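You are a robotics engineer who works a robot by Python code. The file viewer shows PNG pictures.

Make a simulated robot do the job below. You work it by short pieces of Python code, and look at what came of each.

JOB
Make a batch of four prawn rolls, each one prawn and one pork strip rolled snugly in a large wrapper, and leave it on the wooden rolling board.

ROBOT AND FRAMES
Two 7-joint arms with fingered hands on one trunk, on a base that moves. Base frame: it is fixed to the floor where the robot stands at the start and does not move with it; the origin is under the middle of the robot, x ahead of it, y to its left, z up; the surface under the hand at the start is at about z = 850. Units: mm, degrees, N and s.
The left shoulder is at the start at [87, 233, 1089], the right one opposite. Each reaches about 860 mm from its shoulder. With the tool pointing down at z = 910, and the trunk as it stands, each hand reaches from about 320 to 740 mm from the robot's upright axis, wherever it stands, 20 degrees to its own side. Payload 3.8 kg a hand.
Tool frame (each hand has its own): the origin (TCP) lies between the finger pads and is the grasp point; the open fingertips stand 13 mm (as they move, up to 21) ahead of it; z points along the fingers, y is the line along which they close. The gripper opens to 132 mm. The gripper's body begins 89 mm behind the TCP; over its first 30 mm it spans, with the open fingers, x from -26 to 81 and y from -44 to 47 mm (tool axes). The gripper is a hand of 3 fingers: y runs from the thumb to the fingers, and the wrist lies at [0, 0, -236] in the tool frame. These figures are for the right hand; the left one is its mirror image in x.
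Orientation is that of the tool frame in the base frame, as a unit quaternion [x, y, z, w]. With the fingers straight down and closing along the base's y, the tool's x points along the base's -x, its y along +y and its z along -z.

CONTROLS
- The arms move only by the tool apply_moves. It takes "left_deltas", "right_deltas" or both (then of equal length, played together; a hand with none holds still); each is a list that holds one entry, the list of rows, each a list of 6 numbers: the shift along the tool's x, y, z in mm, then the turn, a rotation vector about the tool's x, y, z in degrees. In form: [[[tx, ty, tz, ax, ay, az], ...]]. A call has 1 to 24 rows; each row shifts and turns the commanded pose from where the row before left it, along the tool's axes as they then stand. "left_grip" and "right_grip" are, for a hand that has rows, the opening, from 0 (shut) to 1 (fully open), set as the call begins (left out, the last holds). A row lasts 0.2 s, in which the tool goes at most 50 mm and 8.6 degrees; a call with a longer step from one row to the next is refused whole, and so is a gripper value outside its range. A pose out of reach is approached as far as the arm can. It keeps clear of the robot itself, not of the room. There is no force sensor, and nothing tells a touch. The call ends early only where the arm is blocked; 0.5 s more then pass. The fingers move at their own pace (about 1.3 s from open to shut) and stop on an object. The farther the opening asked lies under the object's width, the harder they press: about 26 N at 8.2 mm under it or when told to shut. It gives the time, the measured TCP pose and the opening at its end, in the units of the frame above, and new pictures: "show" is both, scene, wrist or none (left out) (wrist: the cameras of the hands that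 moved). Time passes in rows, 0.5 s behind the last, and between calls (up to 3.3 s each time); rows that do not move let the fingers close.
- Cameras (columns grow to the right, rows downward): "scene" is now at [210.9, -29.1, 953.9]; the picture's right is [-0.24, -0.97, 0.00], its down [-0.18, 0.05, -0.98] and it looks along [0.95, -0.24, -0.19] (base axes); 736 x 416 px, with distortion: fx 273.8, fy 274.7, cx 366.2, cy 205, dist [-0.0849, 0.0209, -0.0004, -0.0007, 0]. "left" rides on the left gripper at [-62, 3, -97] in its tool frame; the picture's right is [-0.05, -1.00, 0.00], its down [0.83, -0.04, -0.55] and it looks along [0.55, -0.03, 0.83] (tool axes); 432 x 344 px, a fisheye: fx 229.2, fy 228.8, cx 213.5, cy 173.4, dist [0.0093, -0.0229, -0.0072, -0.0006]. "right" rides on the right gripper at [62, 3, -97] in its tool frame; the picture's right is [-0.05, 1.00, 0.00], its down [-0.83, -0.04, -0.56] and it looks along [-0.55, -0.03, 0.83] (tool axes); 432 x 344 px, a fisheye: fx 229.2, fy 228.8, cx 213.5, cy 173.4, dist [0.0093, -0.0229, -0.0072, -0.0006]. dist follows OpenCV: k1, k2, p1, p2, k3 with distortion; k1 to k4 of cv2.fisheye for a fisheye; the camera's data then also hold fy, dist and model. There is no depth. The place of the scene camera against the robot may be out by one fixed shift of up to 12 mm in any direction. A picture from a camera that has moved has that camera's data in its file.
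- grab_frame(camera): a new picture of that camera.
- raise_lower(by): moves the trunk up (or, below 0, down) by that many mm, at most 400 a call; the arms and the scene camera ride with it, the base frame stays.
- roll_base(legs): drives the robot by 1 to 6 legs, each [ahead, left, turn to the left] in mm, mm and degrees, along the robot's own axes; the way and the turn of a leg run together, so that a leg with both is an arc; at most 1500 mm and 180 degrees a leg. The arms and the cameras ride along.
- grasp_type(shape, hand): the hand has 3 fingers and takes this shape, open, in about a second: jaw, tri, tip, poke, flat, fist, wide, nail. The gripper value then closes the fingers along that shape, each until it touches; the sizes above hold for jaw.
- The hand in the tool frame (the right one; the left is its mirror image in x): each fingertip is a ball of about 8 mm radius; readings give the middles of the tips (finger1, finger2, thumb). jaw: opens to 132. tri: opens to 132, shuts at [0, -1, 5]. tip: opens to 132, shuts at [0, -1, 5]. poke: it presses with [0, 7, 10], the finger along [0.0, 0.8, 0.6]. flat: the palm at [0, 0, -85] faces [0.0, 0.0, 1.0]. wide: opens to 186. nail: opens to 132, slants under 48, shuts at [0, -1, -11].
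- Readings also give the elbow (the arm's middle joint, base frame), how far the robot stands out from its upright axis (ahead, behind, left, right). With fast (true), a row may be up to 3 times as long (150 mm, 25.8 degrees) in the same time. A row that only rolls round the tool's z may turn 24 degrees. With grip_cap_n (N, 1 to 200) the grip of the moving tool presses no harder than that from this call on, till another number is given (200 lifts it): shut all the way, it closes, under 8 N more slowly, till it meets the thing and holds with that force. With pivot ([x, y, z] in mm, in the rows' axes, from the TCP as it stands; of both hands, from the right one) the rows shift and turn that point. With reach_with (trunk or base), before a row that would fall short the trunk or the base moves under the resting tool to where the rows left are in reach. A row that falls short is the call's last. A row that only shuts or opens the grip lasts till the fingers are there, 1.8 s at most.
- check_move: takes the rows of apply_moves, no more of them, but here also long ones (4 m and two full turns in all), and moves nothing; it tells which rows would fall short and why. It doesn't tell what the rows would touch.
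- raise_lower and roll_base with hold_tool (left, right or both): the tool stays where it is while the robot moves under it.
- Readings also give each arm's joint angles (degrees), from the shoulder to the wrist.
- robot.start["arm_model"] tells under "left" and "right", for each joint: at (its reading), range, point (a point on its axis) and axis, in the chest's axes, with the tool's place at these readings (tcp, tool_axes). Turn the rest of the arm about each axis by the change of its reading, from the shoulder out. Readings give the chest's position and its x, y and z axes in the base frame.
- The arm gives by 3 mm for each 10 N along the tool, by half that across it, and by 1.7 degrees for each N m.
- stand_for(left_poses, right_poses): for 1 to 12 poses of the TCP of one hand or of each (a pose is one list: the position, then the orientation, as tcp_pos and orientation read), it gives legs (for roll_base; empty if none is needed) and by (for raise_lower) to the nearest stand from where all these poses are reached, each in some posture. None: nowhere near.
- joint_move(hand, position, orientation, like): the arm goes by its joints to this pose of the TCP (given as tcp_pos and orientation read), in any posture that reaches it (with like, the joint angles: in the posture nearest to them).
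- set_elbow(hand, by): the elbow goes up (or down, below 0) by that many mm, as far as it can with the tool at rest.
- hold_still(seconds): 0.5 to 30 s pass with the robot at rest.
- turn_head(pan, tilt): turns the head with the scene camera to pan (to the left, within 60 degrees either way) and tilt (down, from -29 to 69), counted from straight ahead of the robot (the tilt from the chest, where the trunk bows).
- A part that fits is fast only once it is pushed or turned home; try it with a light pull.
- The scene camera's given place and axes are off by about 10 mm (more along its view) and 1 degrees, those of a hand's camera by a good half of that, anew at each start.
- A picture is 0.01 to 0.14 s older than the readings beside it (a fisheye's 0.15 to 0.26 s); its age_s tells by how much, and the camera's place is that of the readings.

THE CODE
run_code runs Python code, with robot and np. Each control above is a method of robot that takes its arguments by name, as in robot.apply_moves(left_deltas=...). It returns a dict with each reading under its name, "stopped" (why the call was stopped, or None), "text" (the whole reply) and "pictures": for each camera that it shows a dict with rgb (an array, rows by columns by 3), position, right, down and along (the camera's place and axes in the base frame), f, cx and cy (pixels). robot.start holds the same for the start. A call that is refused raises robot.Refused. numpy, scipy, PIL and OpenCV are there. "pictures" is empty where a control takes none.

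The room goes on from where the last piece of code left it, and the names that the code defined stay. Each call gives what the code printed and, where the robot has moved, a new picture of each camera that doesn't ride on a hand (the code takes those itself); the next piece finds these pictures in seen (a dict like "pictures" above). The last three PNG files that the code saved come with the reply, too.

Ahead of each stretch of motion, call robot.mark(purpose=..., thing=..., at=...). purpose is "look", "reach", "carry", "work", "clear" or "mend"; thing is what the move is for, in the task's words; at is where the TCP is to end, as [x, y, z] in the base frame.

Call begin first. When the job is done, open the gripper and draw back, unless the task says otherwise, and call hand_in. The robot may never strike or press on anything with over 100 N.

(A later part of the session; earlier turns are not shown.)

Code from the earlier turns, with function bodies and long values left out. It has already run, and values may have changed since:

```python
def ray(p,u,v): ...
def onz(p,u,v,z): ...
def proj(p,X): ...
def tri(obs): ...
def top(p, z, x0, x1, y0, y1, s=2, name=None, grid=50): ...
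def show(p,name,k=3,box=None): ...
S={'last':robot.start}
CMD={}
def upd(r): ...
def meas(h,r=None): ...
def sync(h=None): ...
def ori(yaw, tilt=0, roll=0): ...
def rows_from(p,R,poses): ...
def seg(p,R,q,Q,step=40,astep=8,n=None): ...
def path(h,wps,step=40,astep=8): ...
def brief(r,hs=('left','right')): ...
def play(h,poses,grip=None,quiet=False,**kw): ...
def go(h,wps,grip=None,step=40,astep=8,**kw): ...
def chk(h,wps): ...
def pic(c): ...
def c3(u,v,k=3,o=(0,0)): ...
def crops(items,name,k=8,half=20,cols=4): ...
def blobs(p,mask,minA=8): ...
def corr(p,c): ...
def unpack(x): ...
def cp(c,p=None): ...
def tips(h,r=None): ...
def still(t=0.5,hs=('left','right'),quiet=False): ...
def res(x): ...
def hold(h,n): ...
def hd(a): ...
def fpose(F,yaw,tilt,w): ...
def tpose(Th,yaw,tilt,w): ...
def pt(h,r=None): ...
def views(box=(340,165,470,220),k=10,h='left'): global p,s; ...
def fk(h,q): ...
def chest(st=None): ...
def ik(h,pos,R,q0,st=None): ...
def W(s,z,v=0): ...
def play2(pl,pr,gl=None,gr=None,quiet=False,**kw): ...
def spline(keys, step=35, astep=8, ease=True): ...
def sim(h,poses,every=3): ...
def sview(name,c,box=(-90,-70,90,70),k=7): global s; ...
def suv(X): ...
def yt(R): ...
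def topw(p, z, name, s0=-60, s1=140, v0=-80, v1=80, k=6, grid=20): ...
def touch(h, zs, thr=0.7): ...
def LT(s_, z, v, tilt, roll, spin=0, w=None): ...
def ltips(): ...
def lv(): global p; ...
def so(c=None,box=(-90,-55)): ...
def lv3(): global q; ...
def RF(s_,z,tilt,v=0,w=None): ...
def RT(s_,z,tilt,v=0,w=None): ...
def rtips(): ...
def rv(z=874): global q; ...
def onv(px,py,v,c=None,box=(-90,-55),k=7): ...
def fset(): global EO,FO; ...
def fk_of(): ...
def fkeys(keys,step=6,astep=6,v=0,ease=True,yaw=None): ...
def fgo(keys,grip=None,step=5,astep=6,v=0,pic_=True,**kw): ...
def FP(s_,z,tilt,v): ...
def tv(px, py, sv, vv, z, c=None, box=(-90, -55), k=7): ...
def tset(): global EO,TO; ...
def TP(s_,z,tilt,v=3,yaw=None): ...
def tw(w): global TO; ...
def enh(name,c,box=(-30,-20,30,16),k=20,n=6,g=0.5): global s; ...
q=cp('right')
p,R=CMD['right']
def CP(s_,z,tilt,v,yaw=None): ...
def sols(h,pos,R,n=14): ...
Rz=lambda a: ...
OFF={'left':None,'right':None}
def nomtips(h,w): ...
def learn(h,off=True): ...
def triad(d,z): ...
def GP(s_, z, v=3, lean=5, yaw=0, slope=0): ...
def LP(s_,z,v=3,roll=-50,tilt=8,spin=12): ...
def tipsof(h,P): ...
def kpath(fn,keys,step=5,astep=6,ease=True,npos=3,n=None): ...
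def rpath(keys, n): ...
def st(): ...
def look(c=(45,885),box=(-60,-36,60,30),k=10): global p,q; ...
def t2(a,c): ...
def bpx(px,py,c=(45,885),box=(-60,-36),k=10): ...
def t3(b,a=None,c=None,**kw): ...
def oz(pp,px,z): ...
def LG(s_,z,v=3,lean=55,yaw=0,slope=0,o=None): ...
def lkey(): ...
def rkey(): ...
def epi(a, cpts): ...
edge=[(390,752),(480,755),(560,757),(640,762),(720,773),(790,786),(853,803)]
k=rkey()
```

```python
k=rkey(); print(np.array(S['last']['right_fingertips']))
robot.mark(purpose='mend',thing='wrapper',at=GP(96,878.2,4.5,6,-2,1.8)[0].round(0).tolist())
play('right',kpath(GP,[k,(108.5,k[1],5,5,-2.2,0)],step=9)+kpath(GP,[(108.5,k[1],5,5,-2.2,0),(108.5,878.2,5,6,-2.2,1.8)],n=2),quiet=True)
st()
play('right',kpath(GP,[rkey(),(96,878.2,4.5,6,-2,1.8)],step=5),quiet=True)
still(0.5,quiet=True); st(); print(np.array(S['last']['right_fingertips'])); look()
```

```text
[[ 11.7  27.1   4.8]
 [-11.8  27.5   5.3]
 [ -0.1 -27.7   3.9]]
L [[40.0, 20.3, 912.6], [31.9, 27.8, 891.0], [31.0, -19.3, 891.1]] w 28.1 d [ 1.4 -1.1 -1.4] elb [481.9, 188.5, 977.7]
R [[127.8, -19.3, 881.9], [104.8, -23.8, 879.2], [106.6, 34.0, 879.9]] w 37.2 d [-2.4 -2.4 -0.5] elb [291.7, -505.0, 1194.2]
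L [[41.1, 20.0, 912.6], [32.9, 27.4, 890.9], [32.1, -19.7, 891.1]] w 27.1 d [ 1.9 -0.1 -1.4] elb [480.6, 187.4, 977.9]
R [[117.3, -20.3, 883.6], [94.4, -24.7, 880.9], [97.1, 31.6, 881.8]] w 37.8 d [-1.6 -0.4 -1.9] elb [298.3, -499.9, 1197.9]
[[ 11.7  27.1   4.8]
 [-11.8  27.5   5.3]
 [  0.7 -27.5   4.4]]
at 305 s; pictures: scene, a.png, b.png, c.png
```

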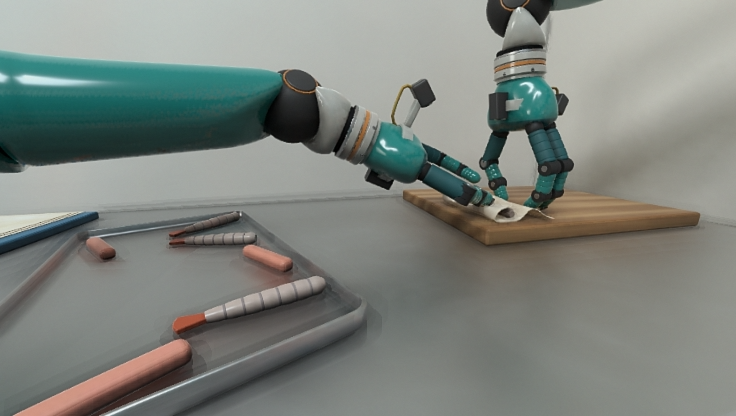

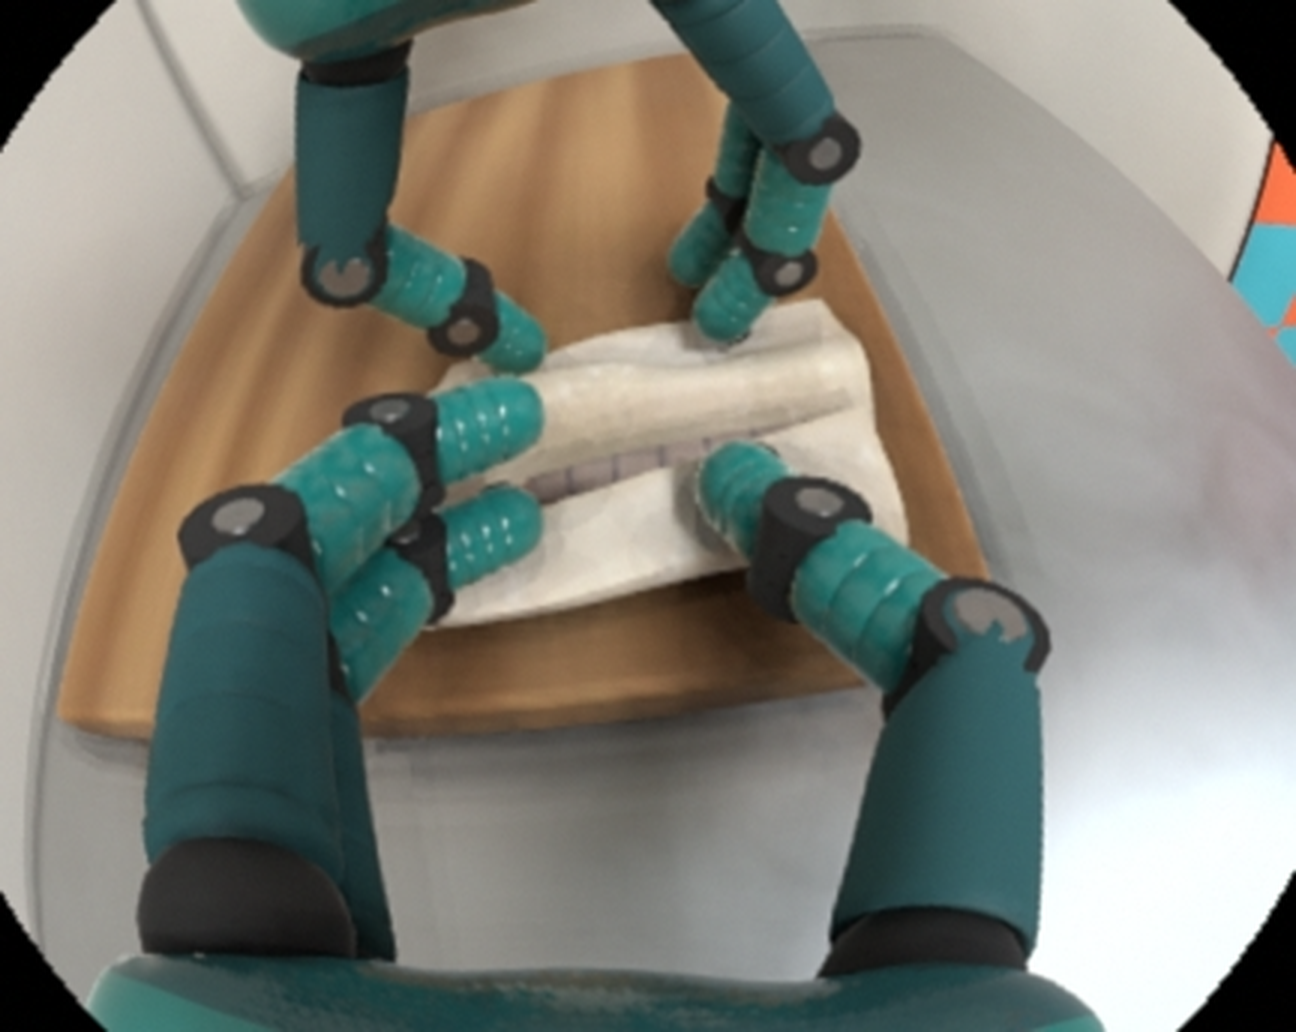

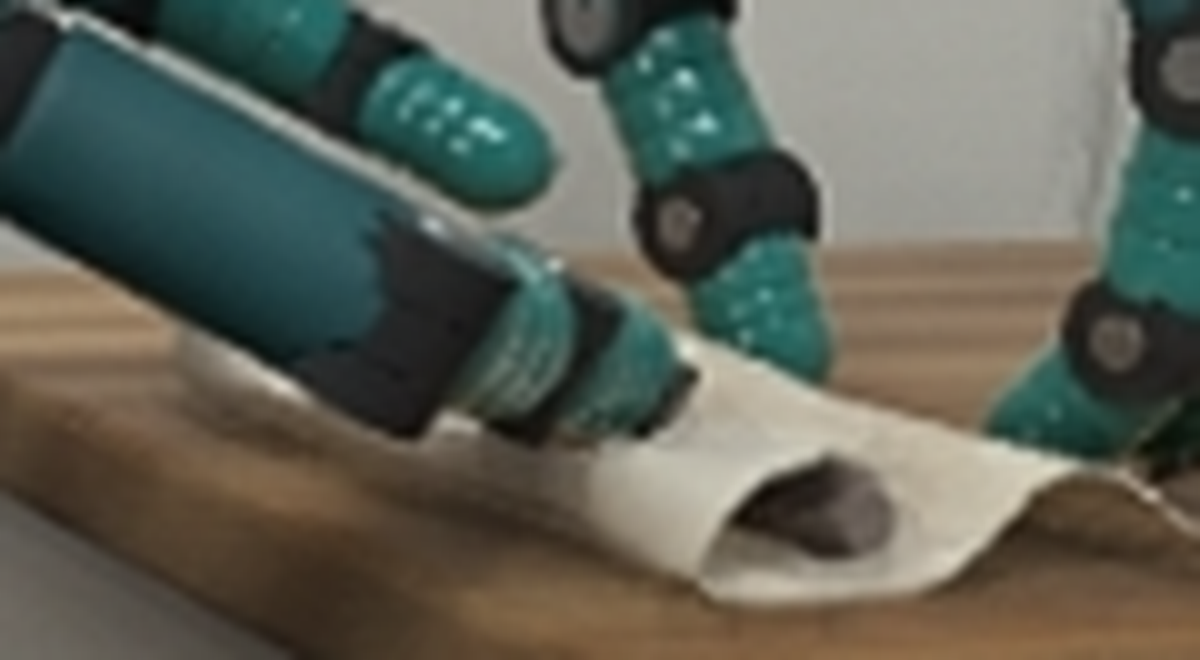

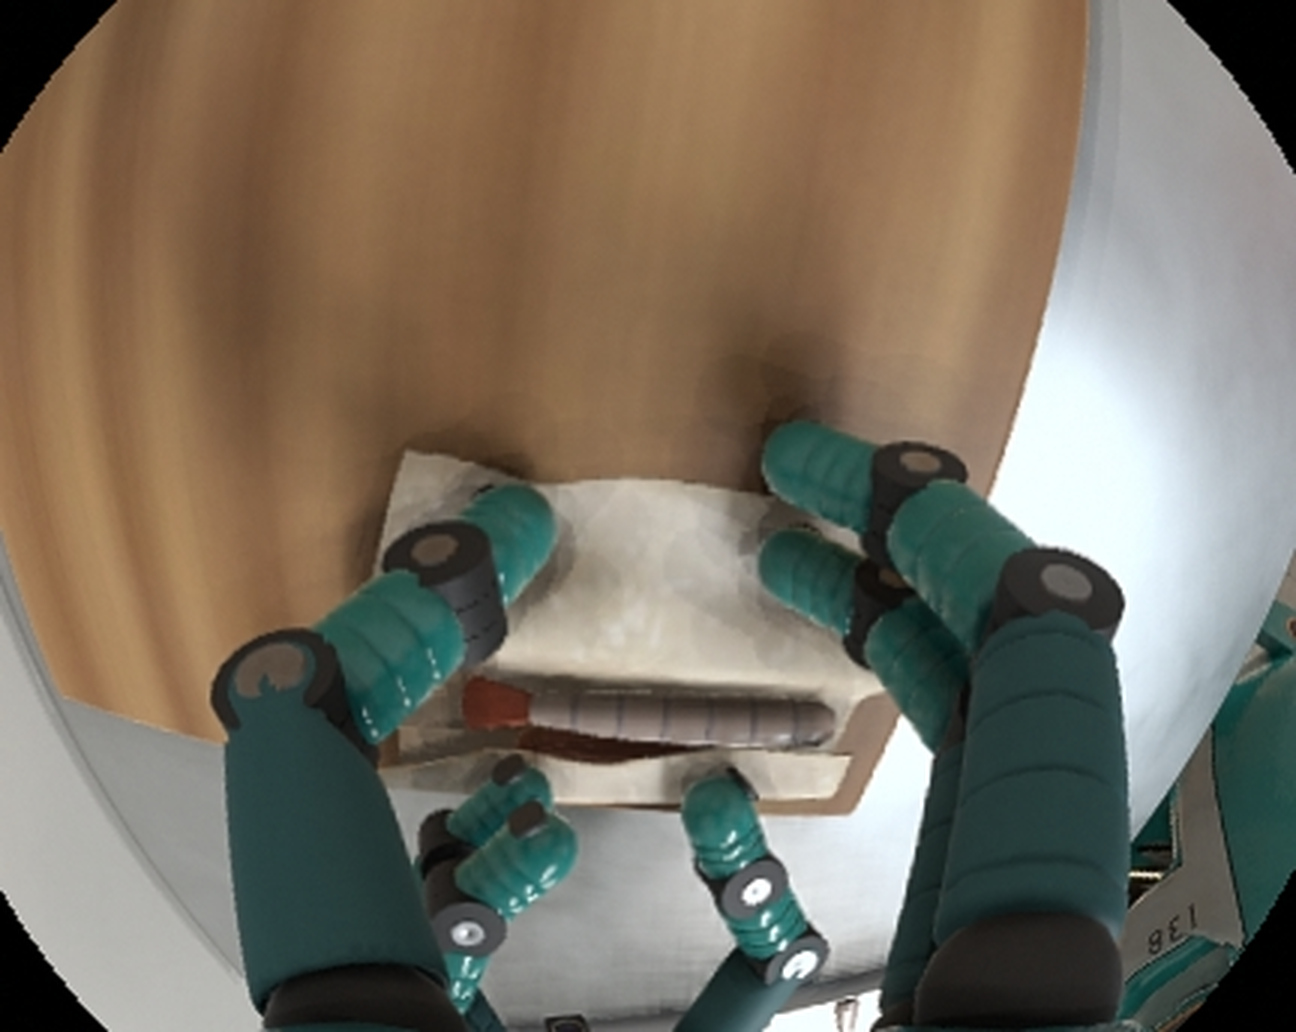

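```python
k=lkey(); print(np.round(k,1))
robot.mark(purpose='work',thing='wrapper',at=LG(34,887.5,3,67,-1)[0].round(0).tolist())
play('left',kpath(LG,[k,(34.5,887.5,3,67,-1,0)],n=2),quiet=True)
still(0.5,quiet=True); st(); look()
```

```text
[ 33.  890.5   3.   67.   -1.    0. ]
L [[40.7, 21.0, 911.5], [32.6, 28.4, 889.8], [31.7, -17.8, 890.3]] w 26.4 d [ 0.7 -1.7 -3.3] elb [480.5, 186.6, 978.5]
R [[117.2, -20.2, 883.6], [94.3, -24.7, 880.9], [97.0, 32.0, 881.7]] w 37.8 d [-1.7 -0.5 -1.9] elb [298.3, -499.9, 1197.9]
at 308 s; pictures: scene, a.png, b.png, c.png
```

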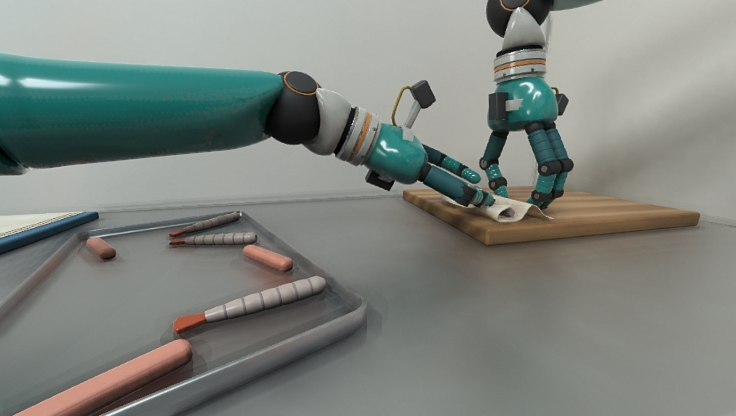

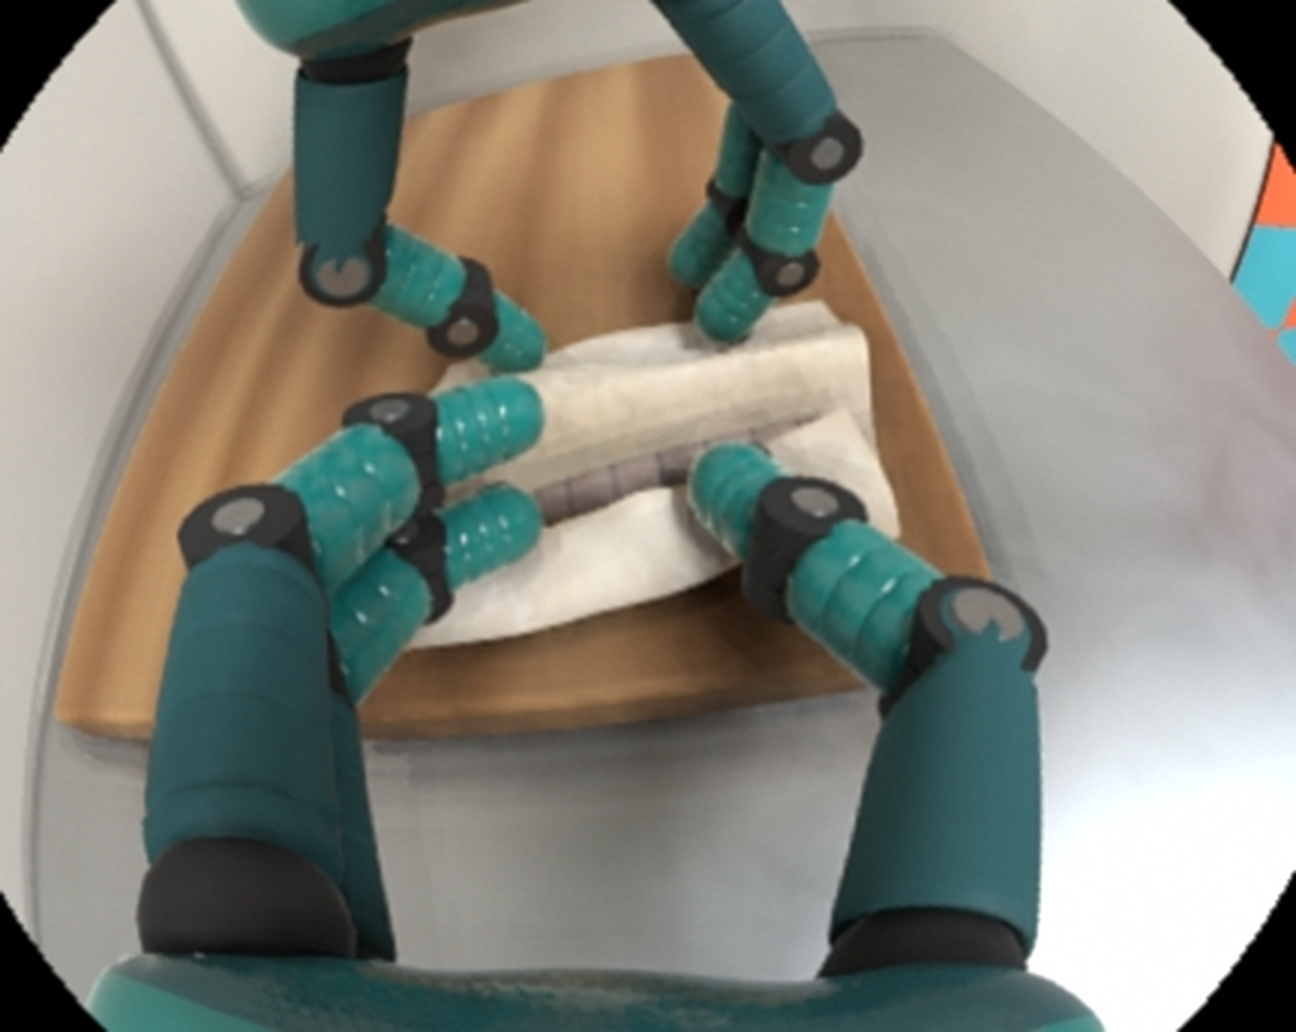

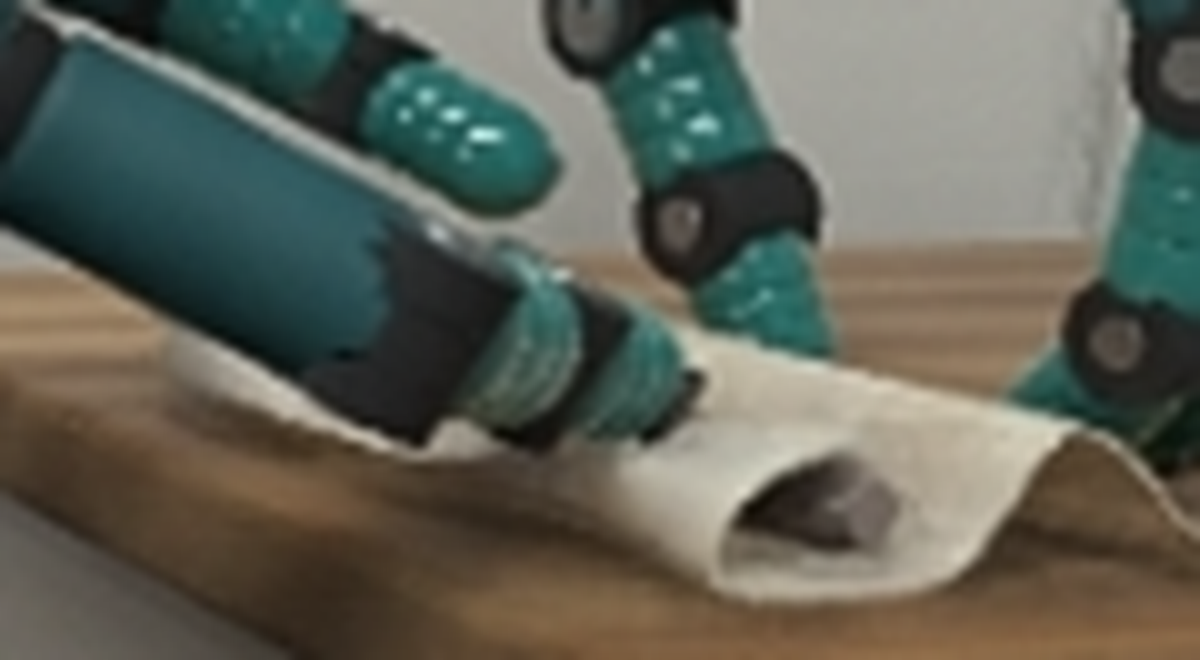

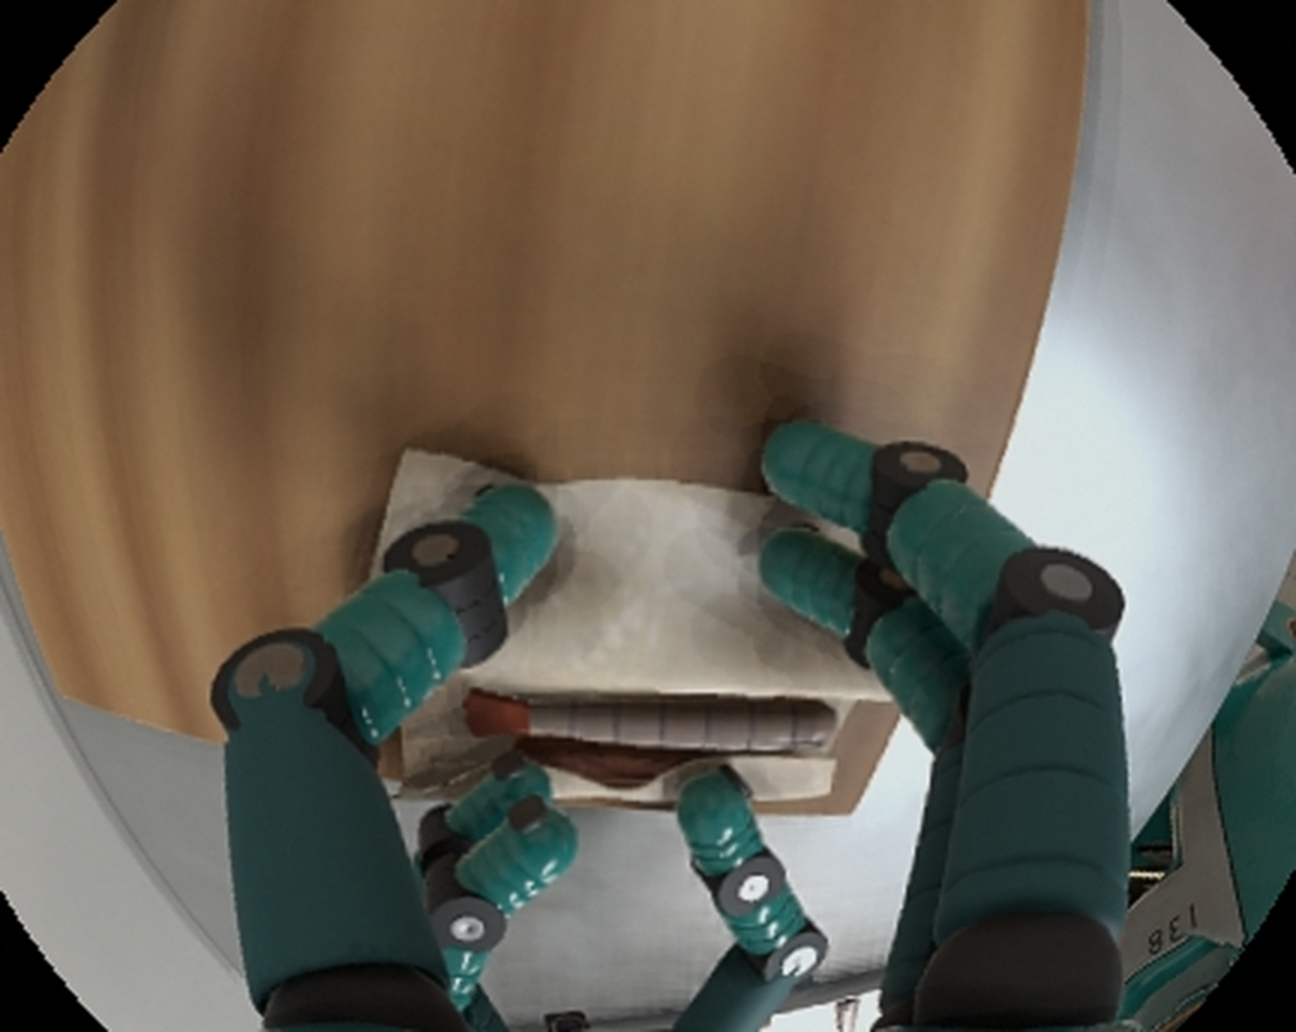

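```python
topw(p,878,'a.png',-10,130,-70,75,7); topw(q,878,'c.png',-10,130,-70,75,7)
print('near corner',t3((850,450),(846,408),(835,760)))
print('ruck top near',t3((1075,425),(862,335)))
print('prawn',oz(q,(828,722),876),oz(q,(650,722),875),oz(q,(470,710),873), oz(p,(620,480),878))
print(np.array(S['last']['left_fingertips']),OFF['left'])
sview('b.png',W(60,885),(-60,-36,60,30),10)
```

```text
near corner (array([ 47.8, -43.6, 886.2]), array([2.3, 1.9, 2. ]))
ruck top near (array([ 69.3, -51.8, 888. ]), array([0., 0.]))
prawn [ 49.3 -45.5 876. ] [ 45.1  -2.3 875. ] [ 40.9  41.  873. ] [ 46.5   7.1 878. ]
[[-12.7  21.4   4.6]
 [ 11.5  22.7   5.7]
 [ -0.1 -22.    3.8]] [[-12.7  21.4   4.6]
 [ 11.5  22.7   5.7]
 [ -0.2 -22.9   4.1]]
at 311 s; pictures: a.png, c.png, b.png
```

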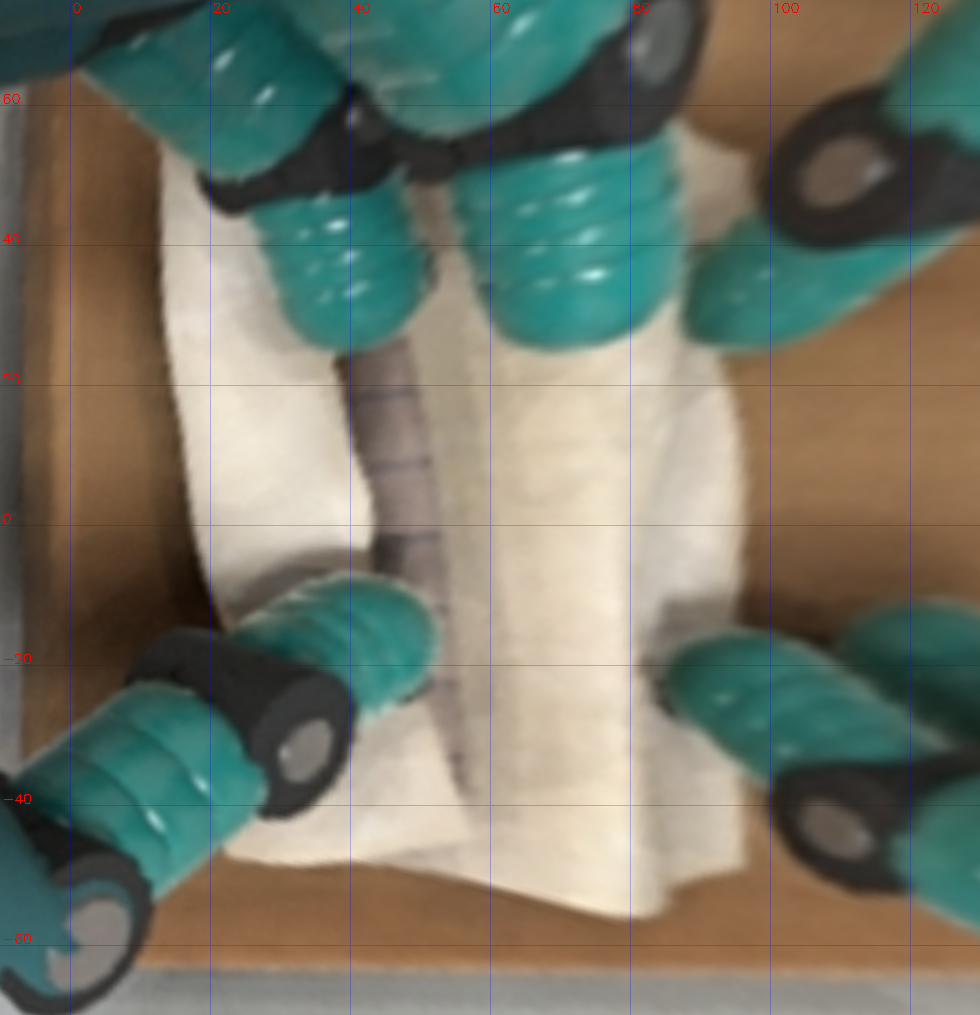

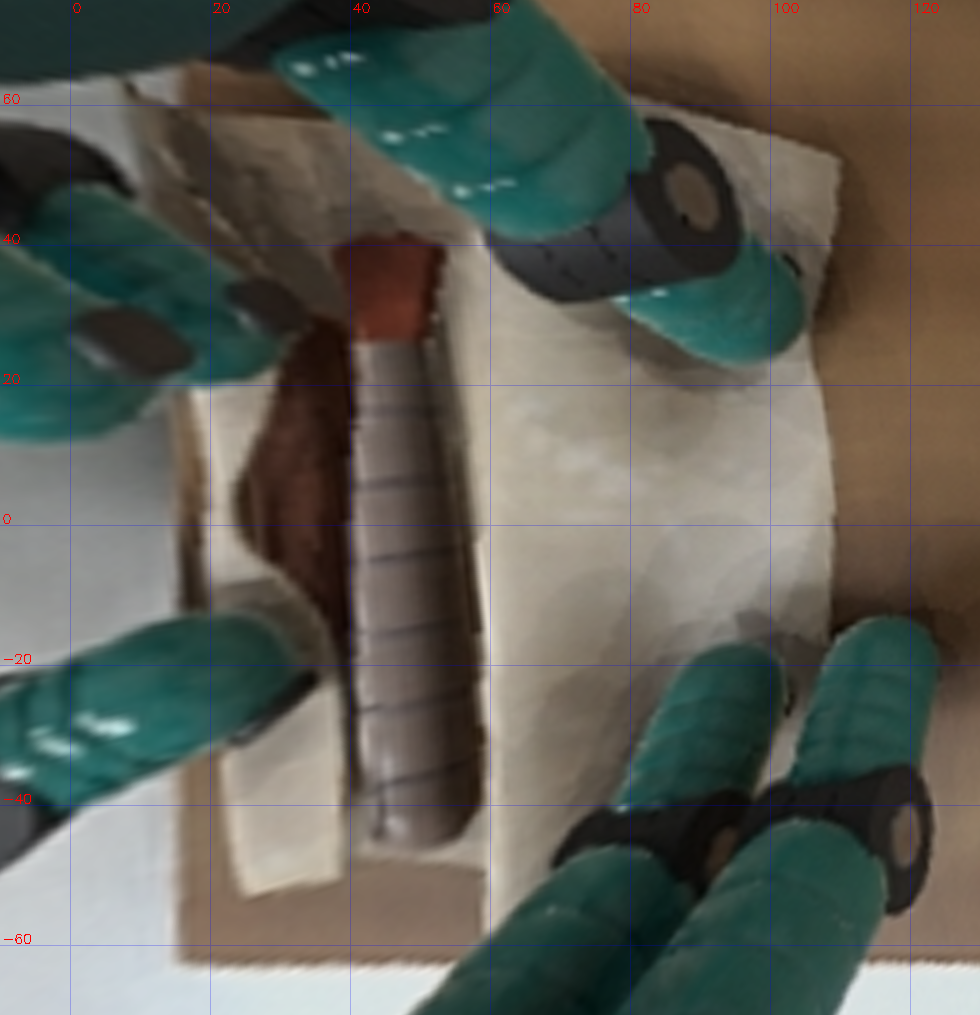

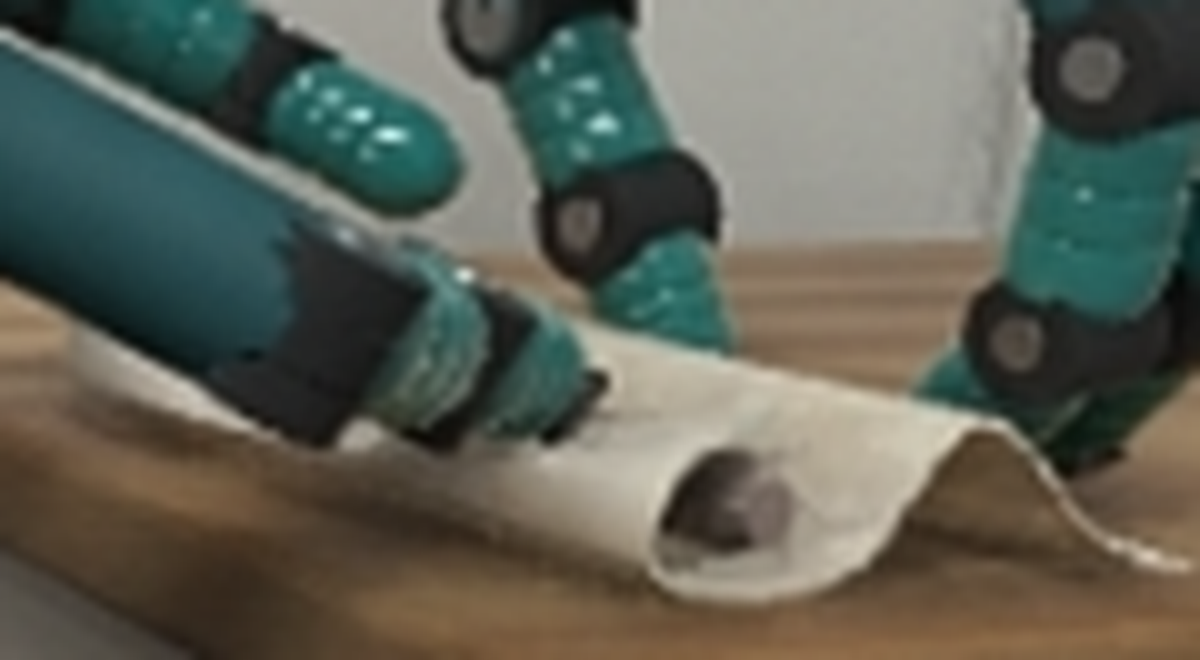

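```python
k=lkey()
robot.mark(purpose='mend',thing='wrapper',at=LG(4,908,3,55,0)[0].round(0).tolist())
play('left',kpath(LG,[k,(33,893,3,66,-1,0),(26,902,3,62,0,0),(14,910,3,57,0,0),(4,910,3,55,0,0)],step=7),quiet=True)
still(0.5,quiet=True); learn('left'); st(); look()
```

```text
L [[15.8, 19.7, 928.7], [3.3, 27.0, 909.2], [3.4, -21.5, 908.9]] w 26.8 d [ 2.3 -0.4 -0.1] elb [493.7, 199.9, 1044.3]
R [[117.0, -20.3, 883.6], [94.1, -24.8, 881.0], [96.9, 31.9, 881.7]] w 37.7 d [-1.6 -0.7 -1.9] elb [298.3, -499.9, 1197.9]
at 313 s; pictures: scene, a.png, b.png, c.png
```

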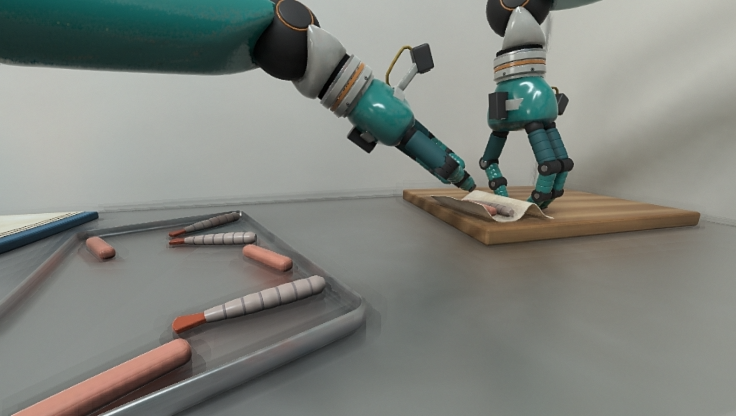

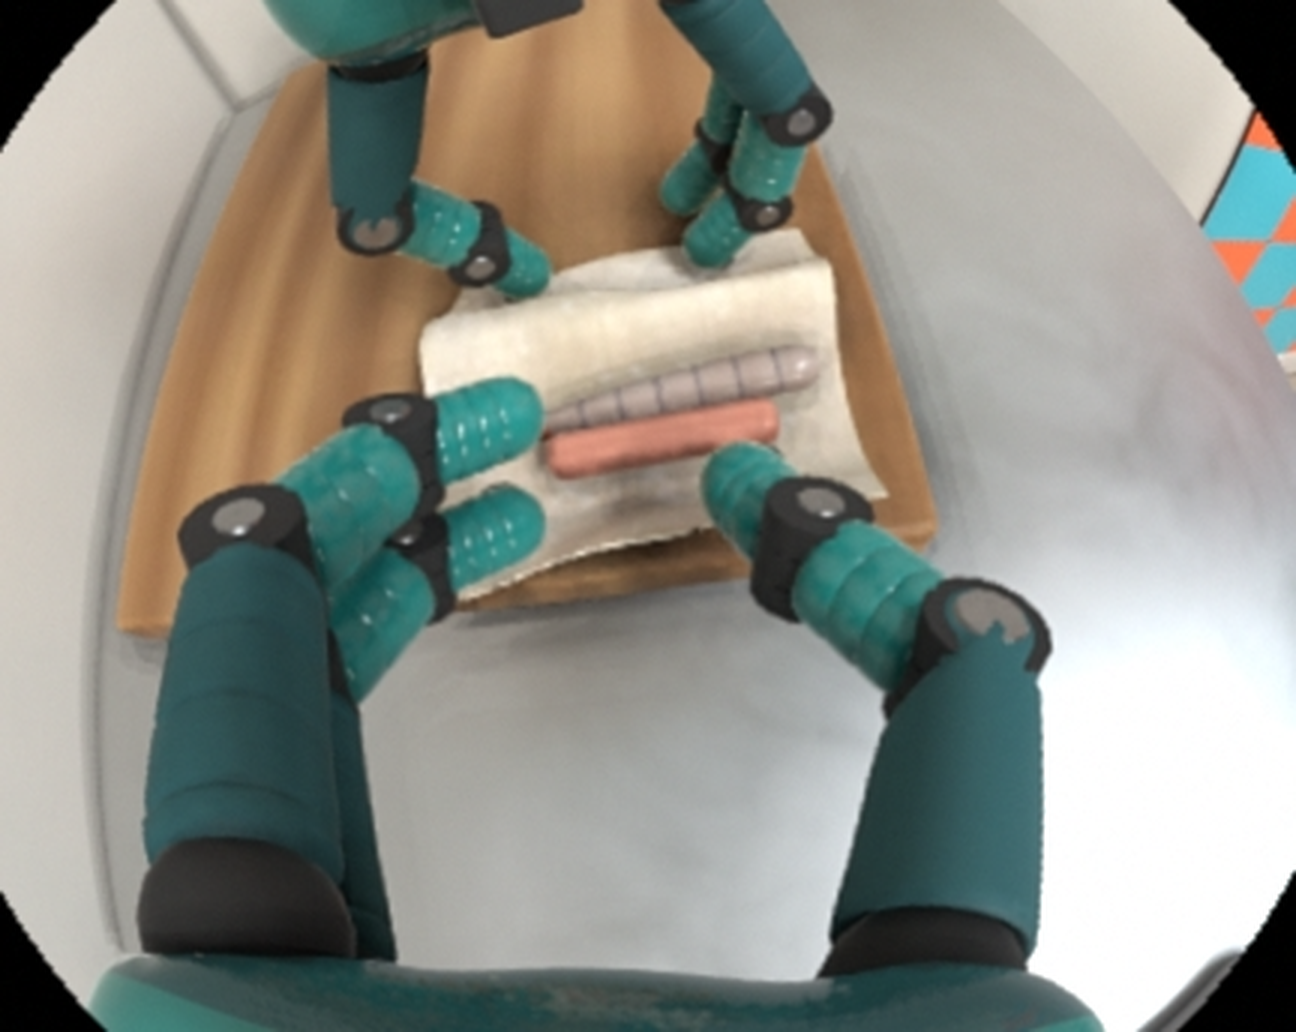

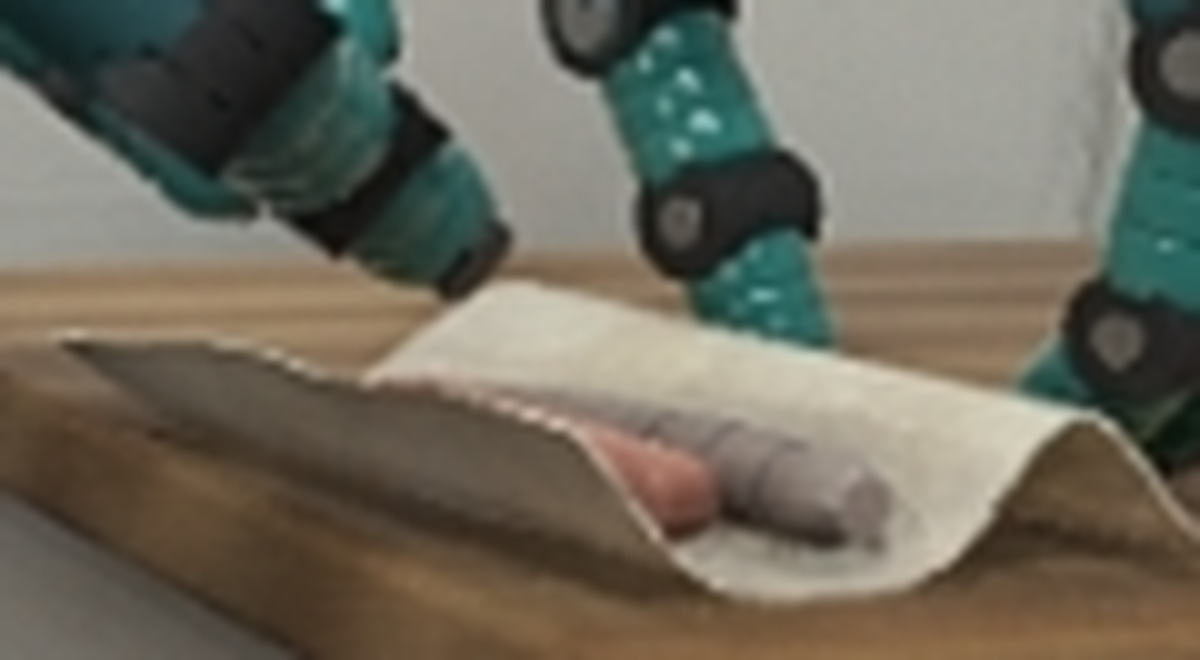

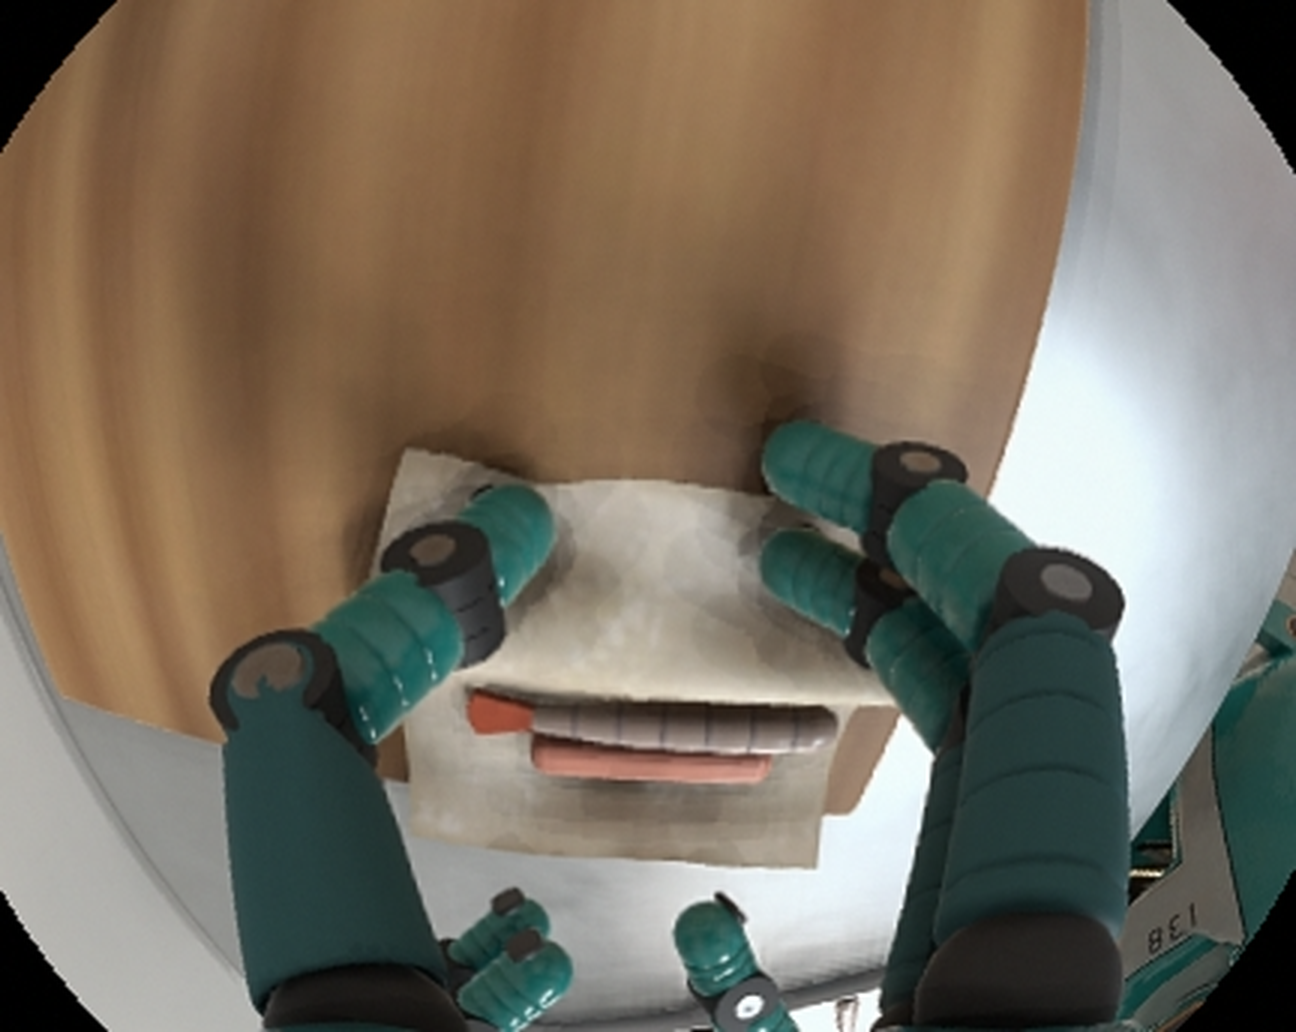

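```python
look()
print('near corner',t3((575,425),(887,496),(816,867)))
edge=[(410,838),(500,848),(600,857),(700,863),(816,867)]
for a in [(470,596),(560,560),(630,540),(700,528)]: print(epi(a,edge))
print('prawn head',t2((803,366),(822,728)),'pork near',t2((768,420),(762,766)),'pork far',t2((555,460),(540,752)))
topw(q,875,'c.png',-10,130,-70,75,7)
```

```text
near corner (array([  6. , -51.3, 890.2]), array([0.9, 1.1, 1.7]))
[ -1.9  47.1 884. ]
[  3.2  23.8 886.7]
[  5.2   7.4 888. ]
[  5.6  -8.2 888.2]
prawn head (array([ 50.1, -41.5, 879.1]), np.float64(3.0)) pork near (array([ 35.6, -29.9, 878.9]), np.float64(3.4)) pork far (array([ 33.4,  24.7, 878. ]), np.float64(3.5))
at 313 s; pictures: a.png, b.png, c.png
```

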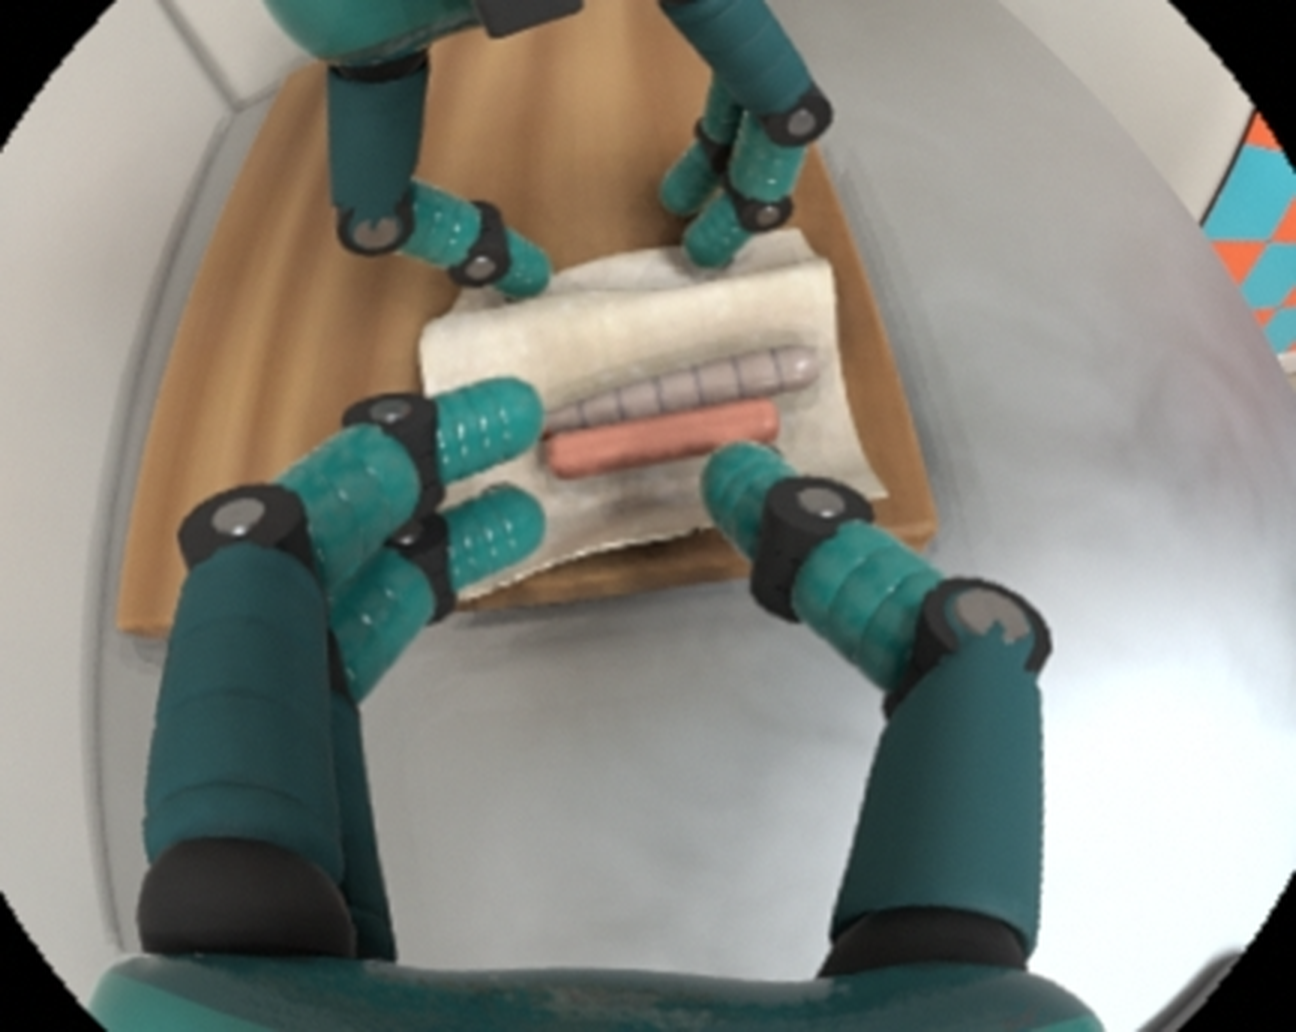

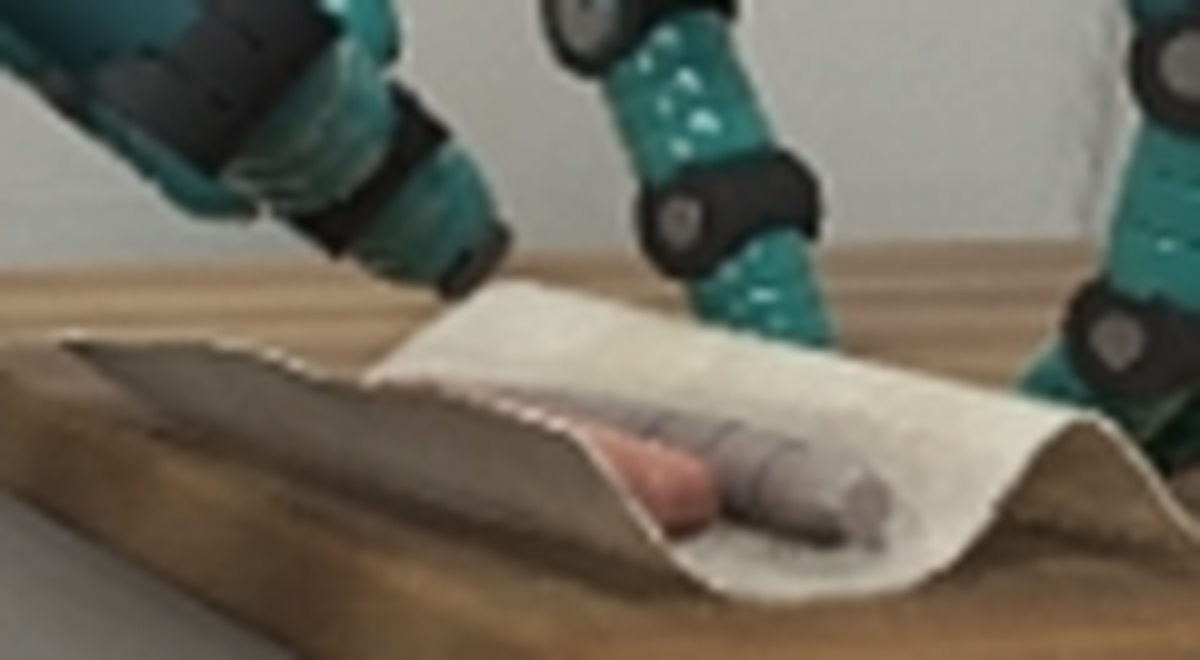

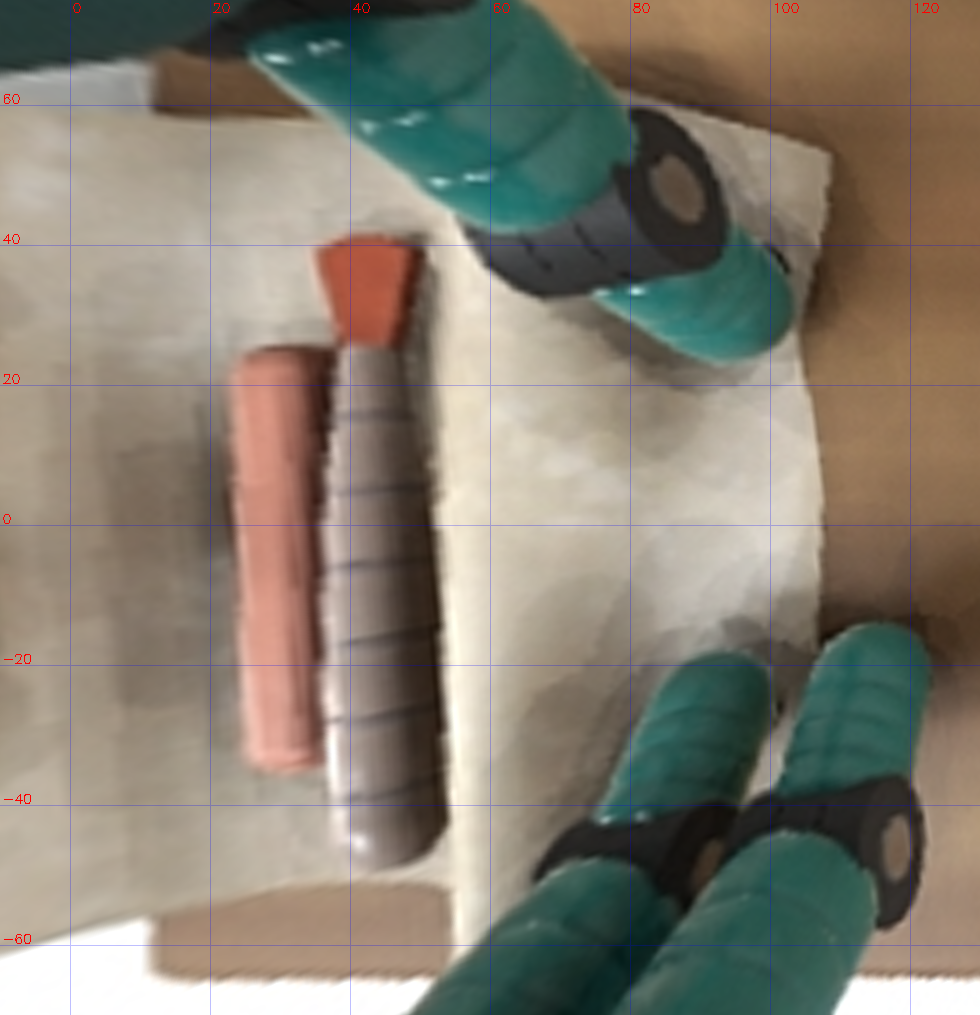

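```python
k=lkey(); kr=rkey(); print(np.round(k,1),np.round(kr,1))
PL=kpath(LG,[k,(-10,902,2,60,0,0),(-14,886,1,65,0,0),(-6,879.5,1,67,1,0),(2,879.5,1,68,1,0),(14,885.5,1,68,1,0),(21,890.5,1,68,1,0),(29,891.3,1,68,1,0)],step=7)
n0=len(PL)
PR=[CMD['right']]*(n0-3)+kpath(GP,[kr,(70,kr[1]+0.3,3,6,0,kr[5])],step=6)
robot.mark(purpose='work',thing='wrapper',at=PL[-1][0].round(0).tolist())
print(len(PL),len(PR))
play2(PL,PR,quiet=True)
still(0.5,quiet=True); st(); look()
```

```text
[  3.3 909.1   2.8  55.   -0.    0.3] [ 96.  878.2   4.5   6.   -2.    1.8]
13 16
L [[36.3, 18.2, 912.0], [28.3, 25.3, 890.2], [29.2, -22.5, 890.8]] w 26.9 d [ 2.2 -0.6  1. ] elb [485.1, 202.3, 979.6]
R [[94.3, -19.9, 882.4], [71.6, -25.3, 879.5], [71.9, 31.4, 880.4]] w 38.8 d [-2.2  1.7 -0.3] elb [314.2, -487.2, 1200.1]
at 317 s; pictures: scene, a.png, b.png, c.png
```

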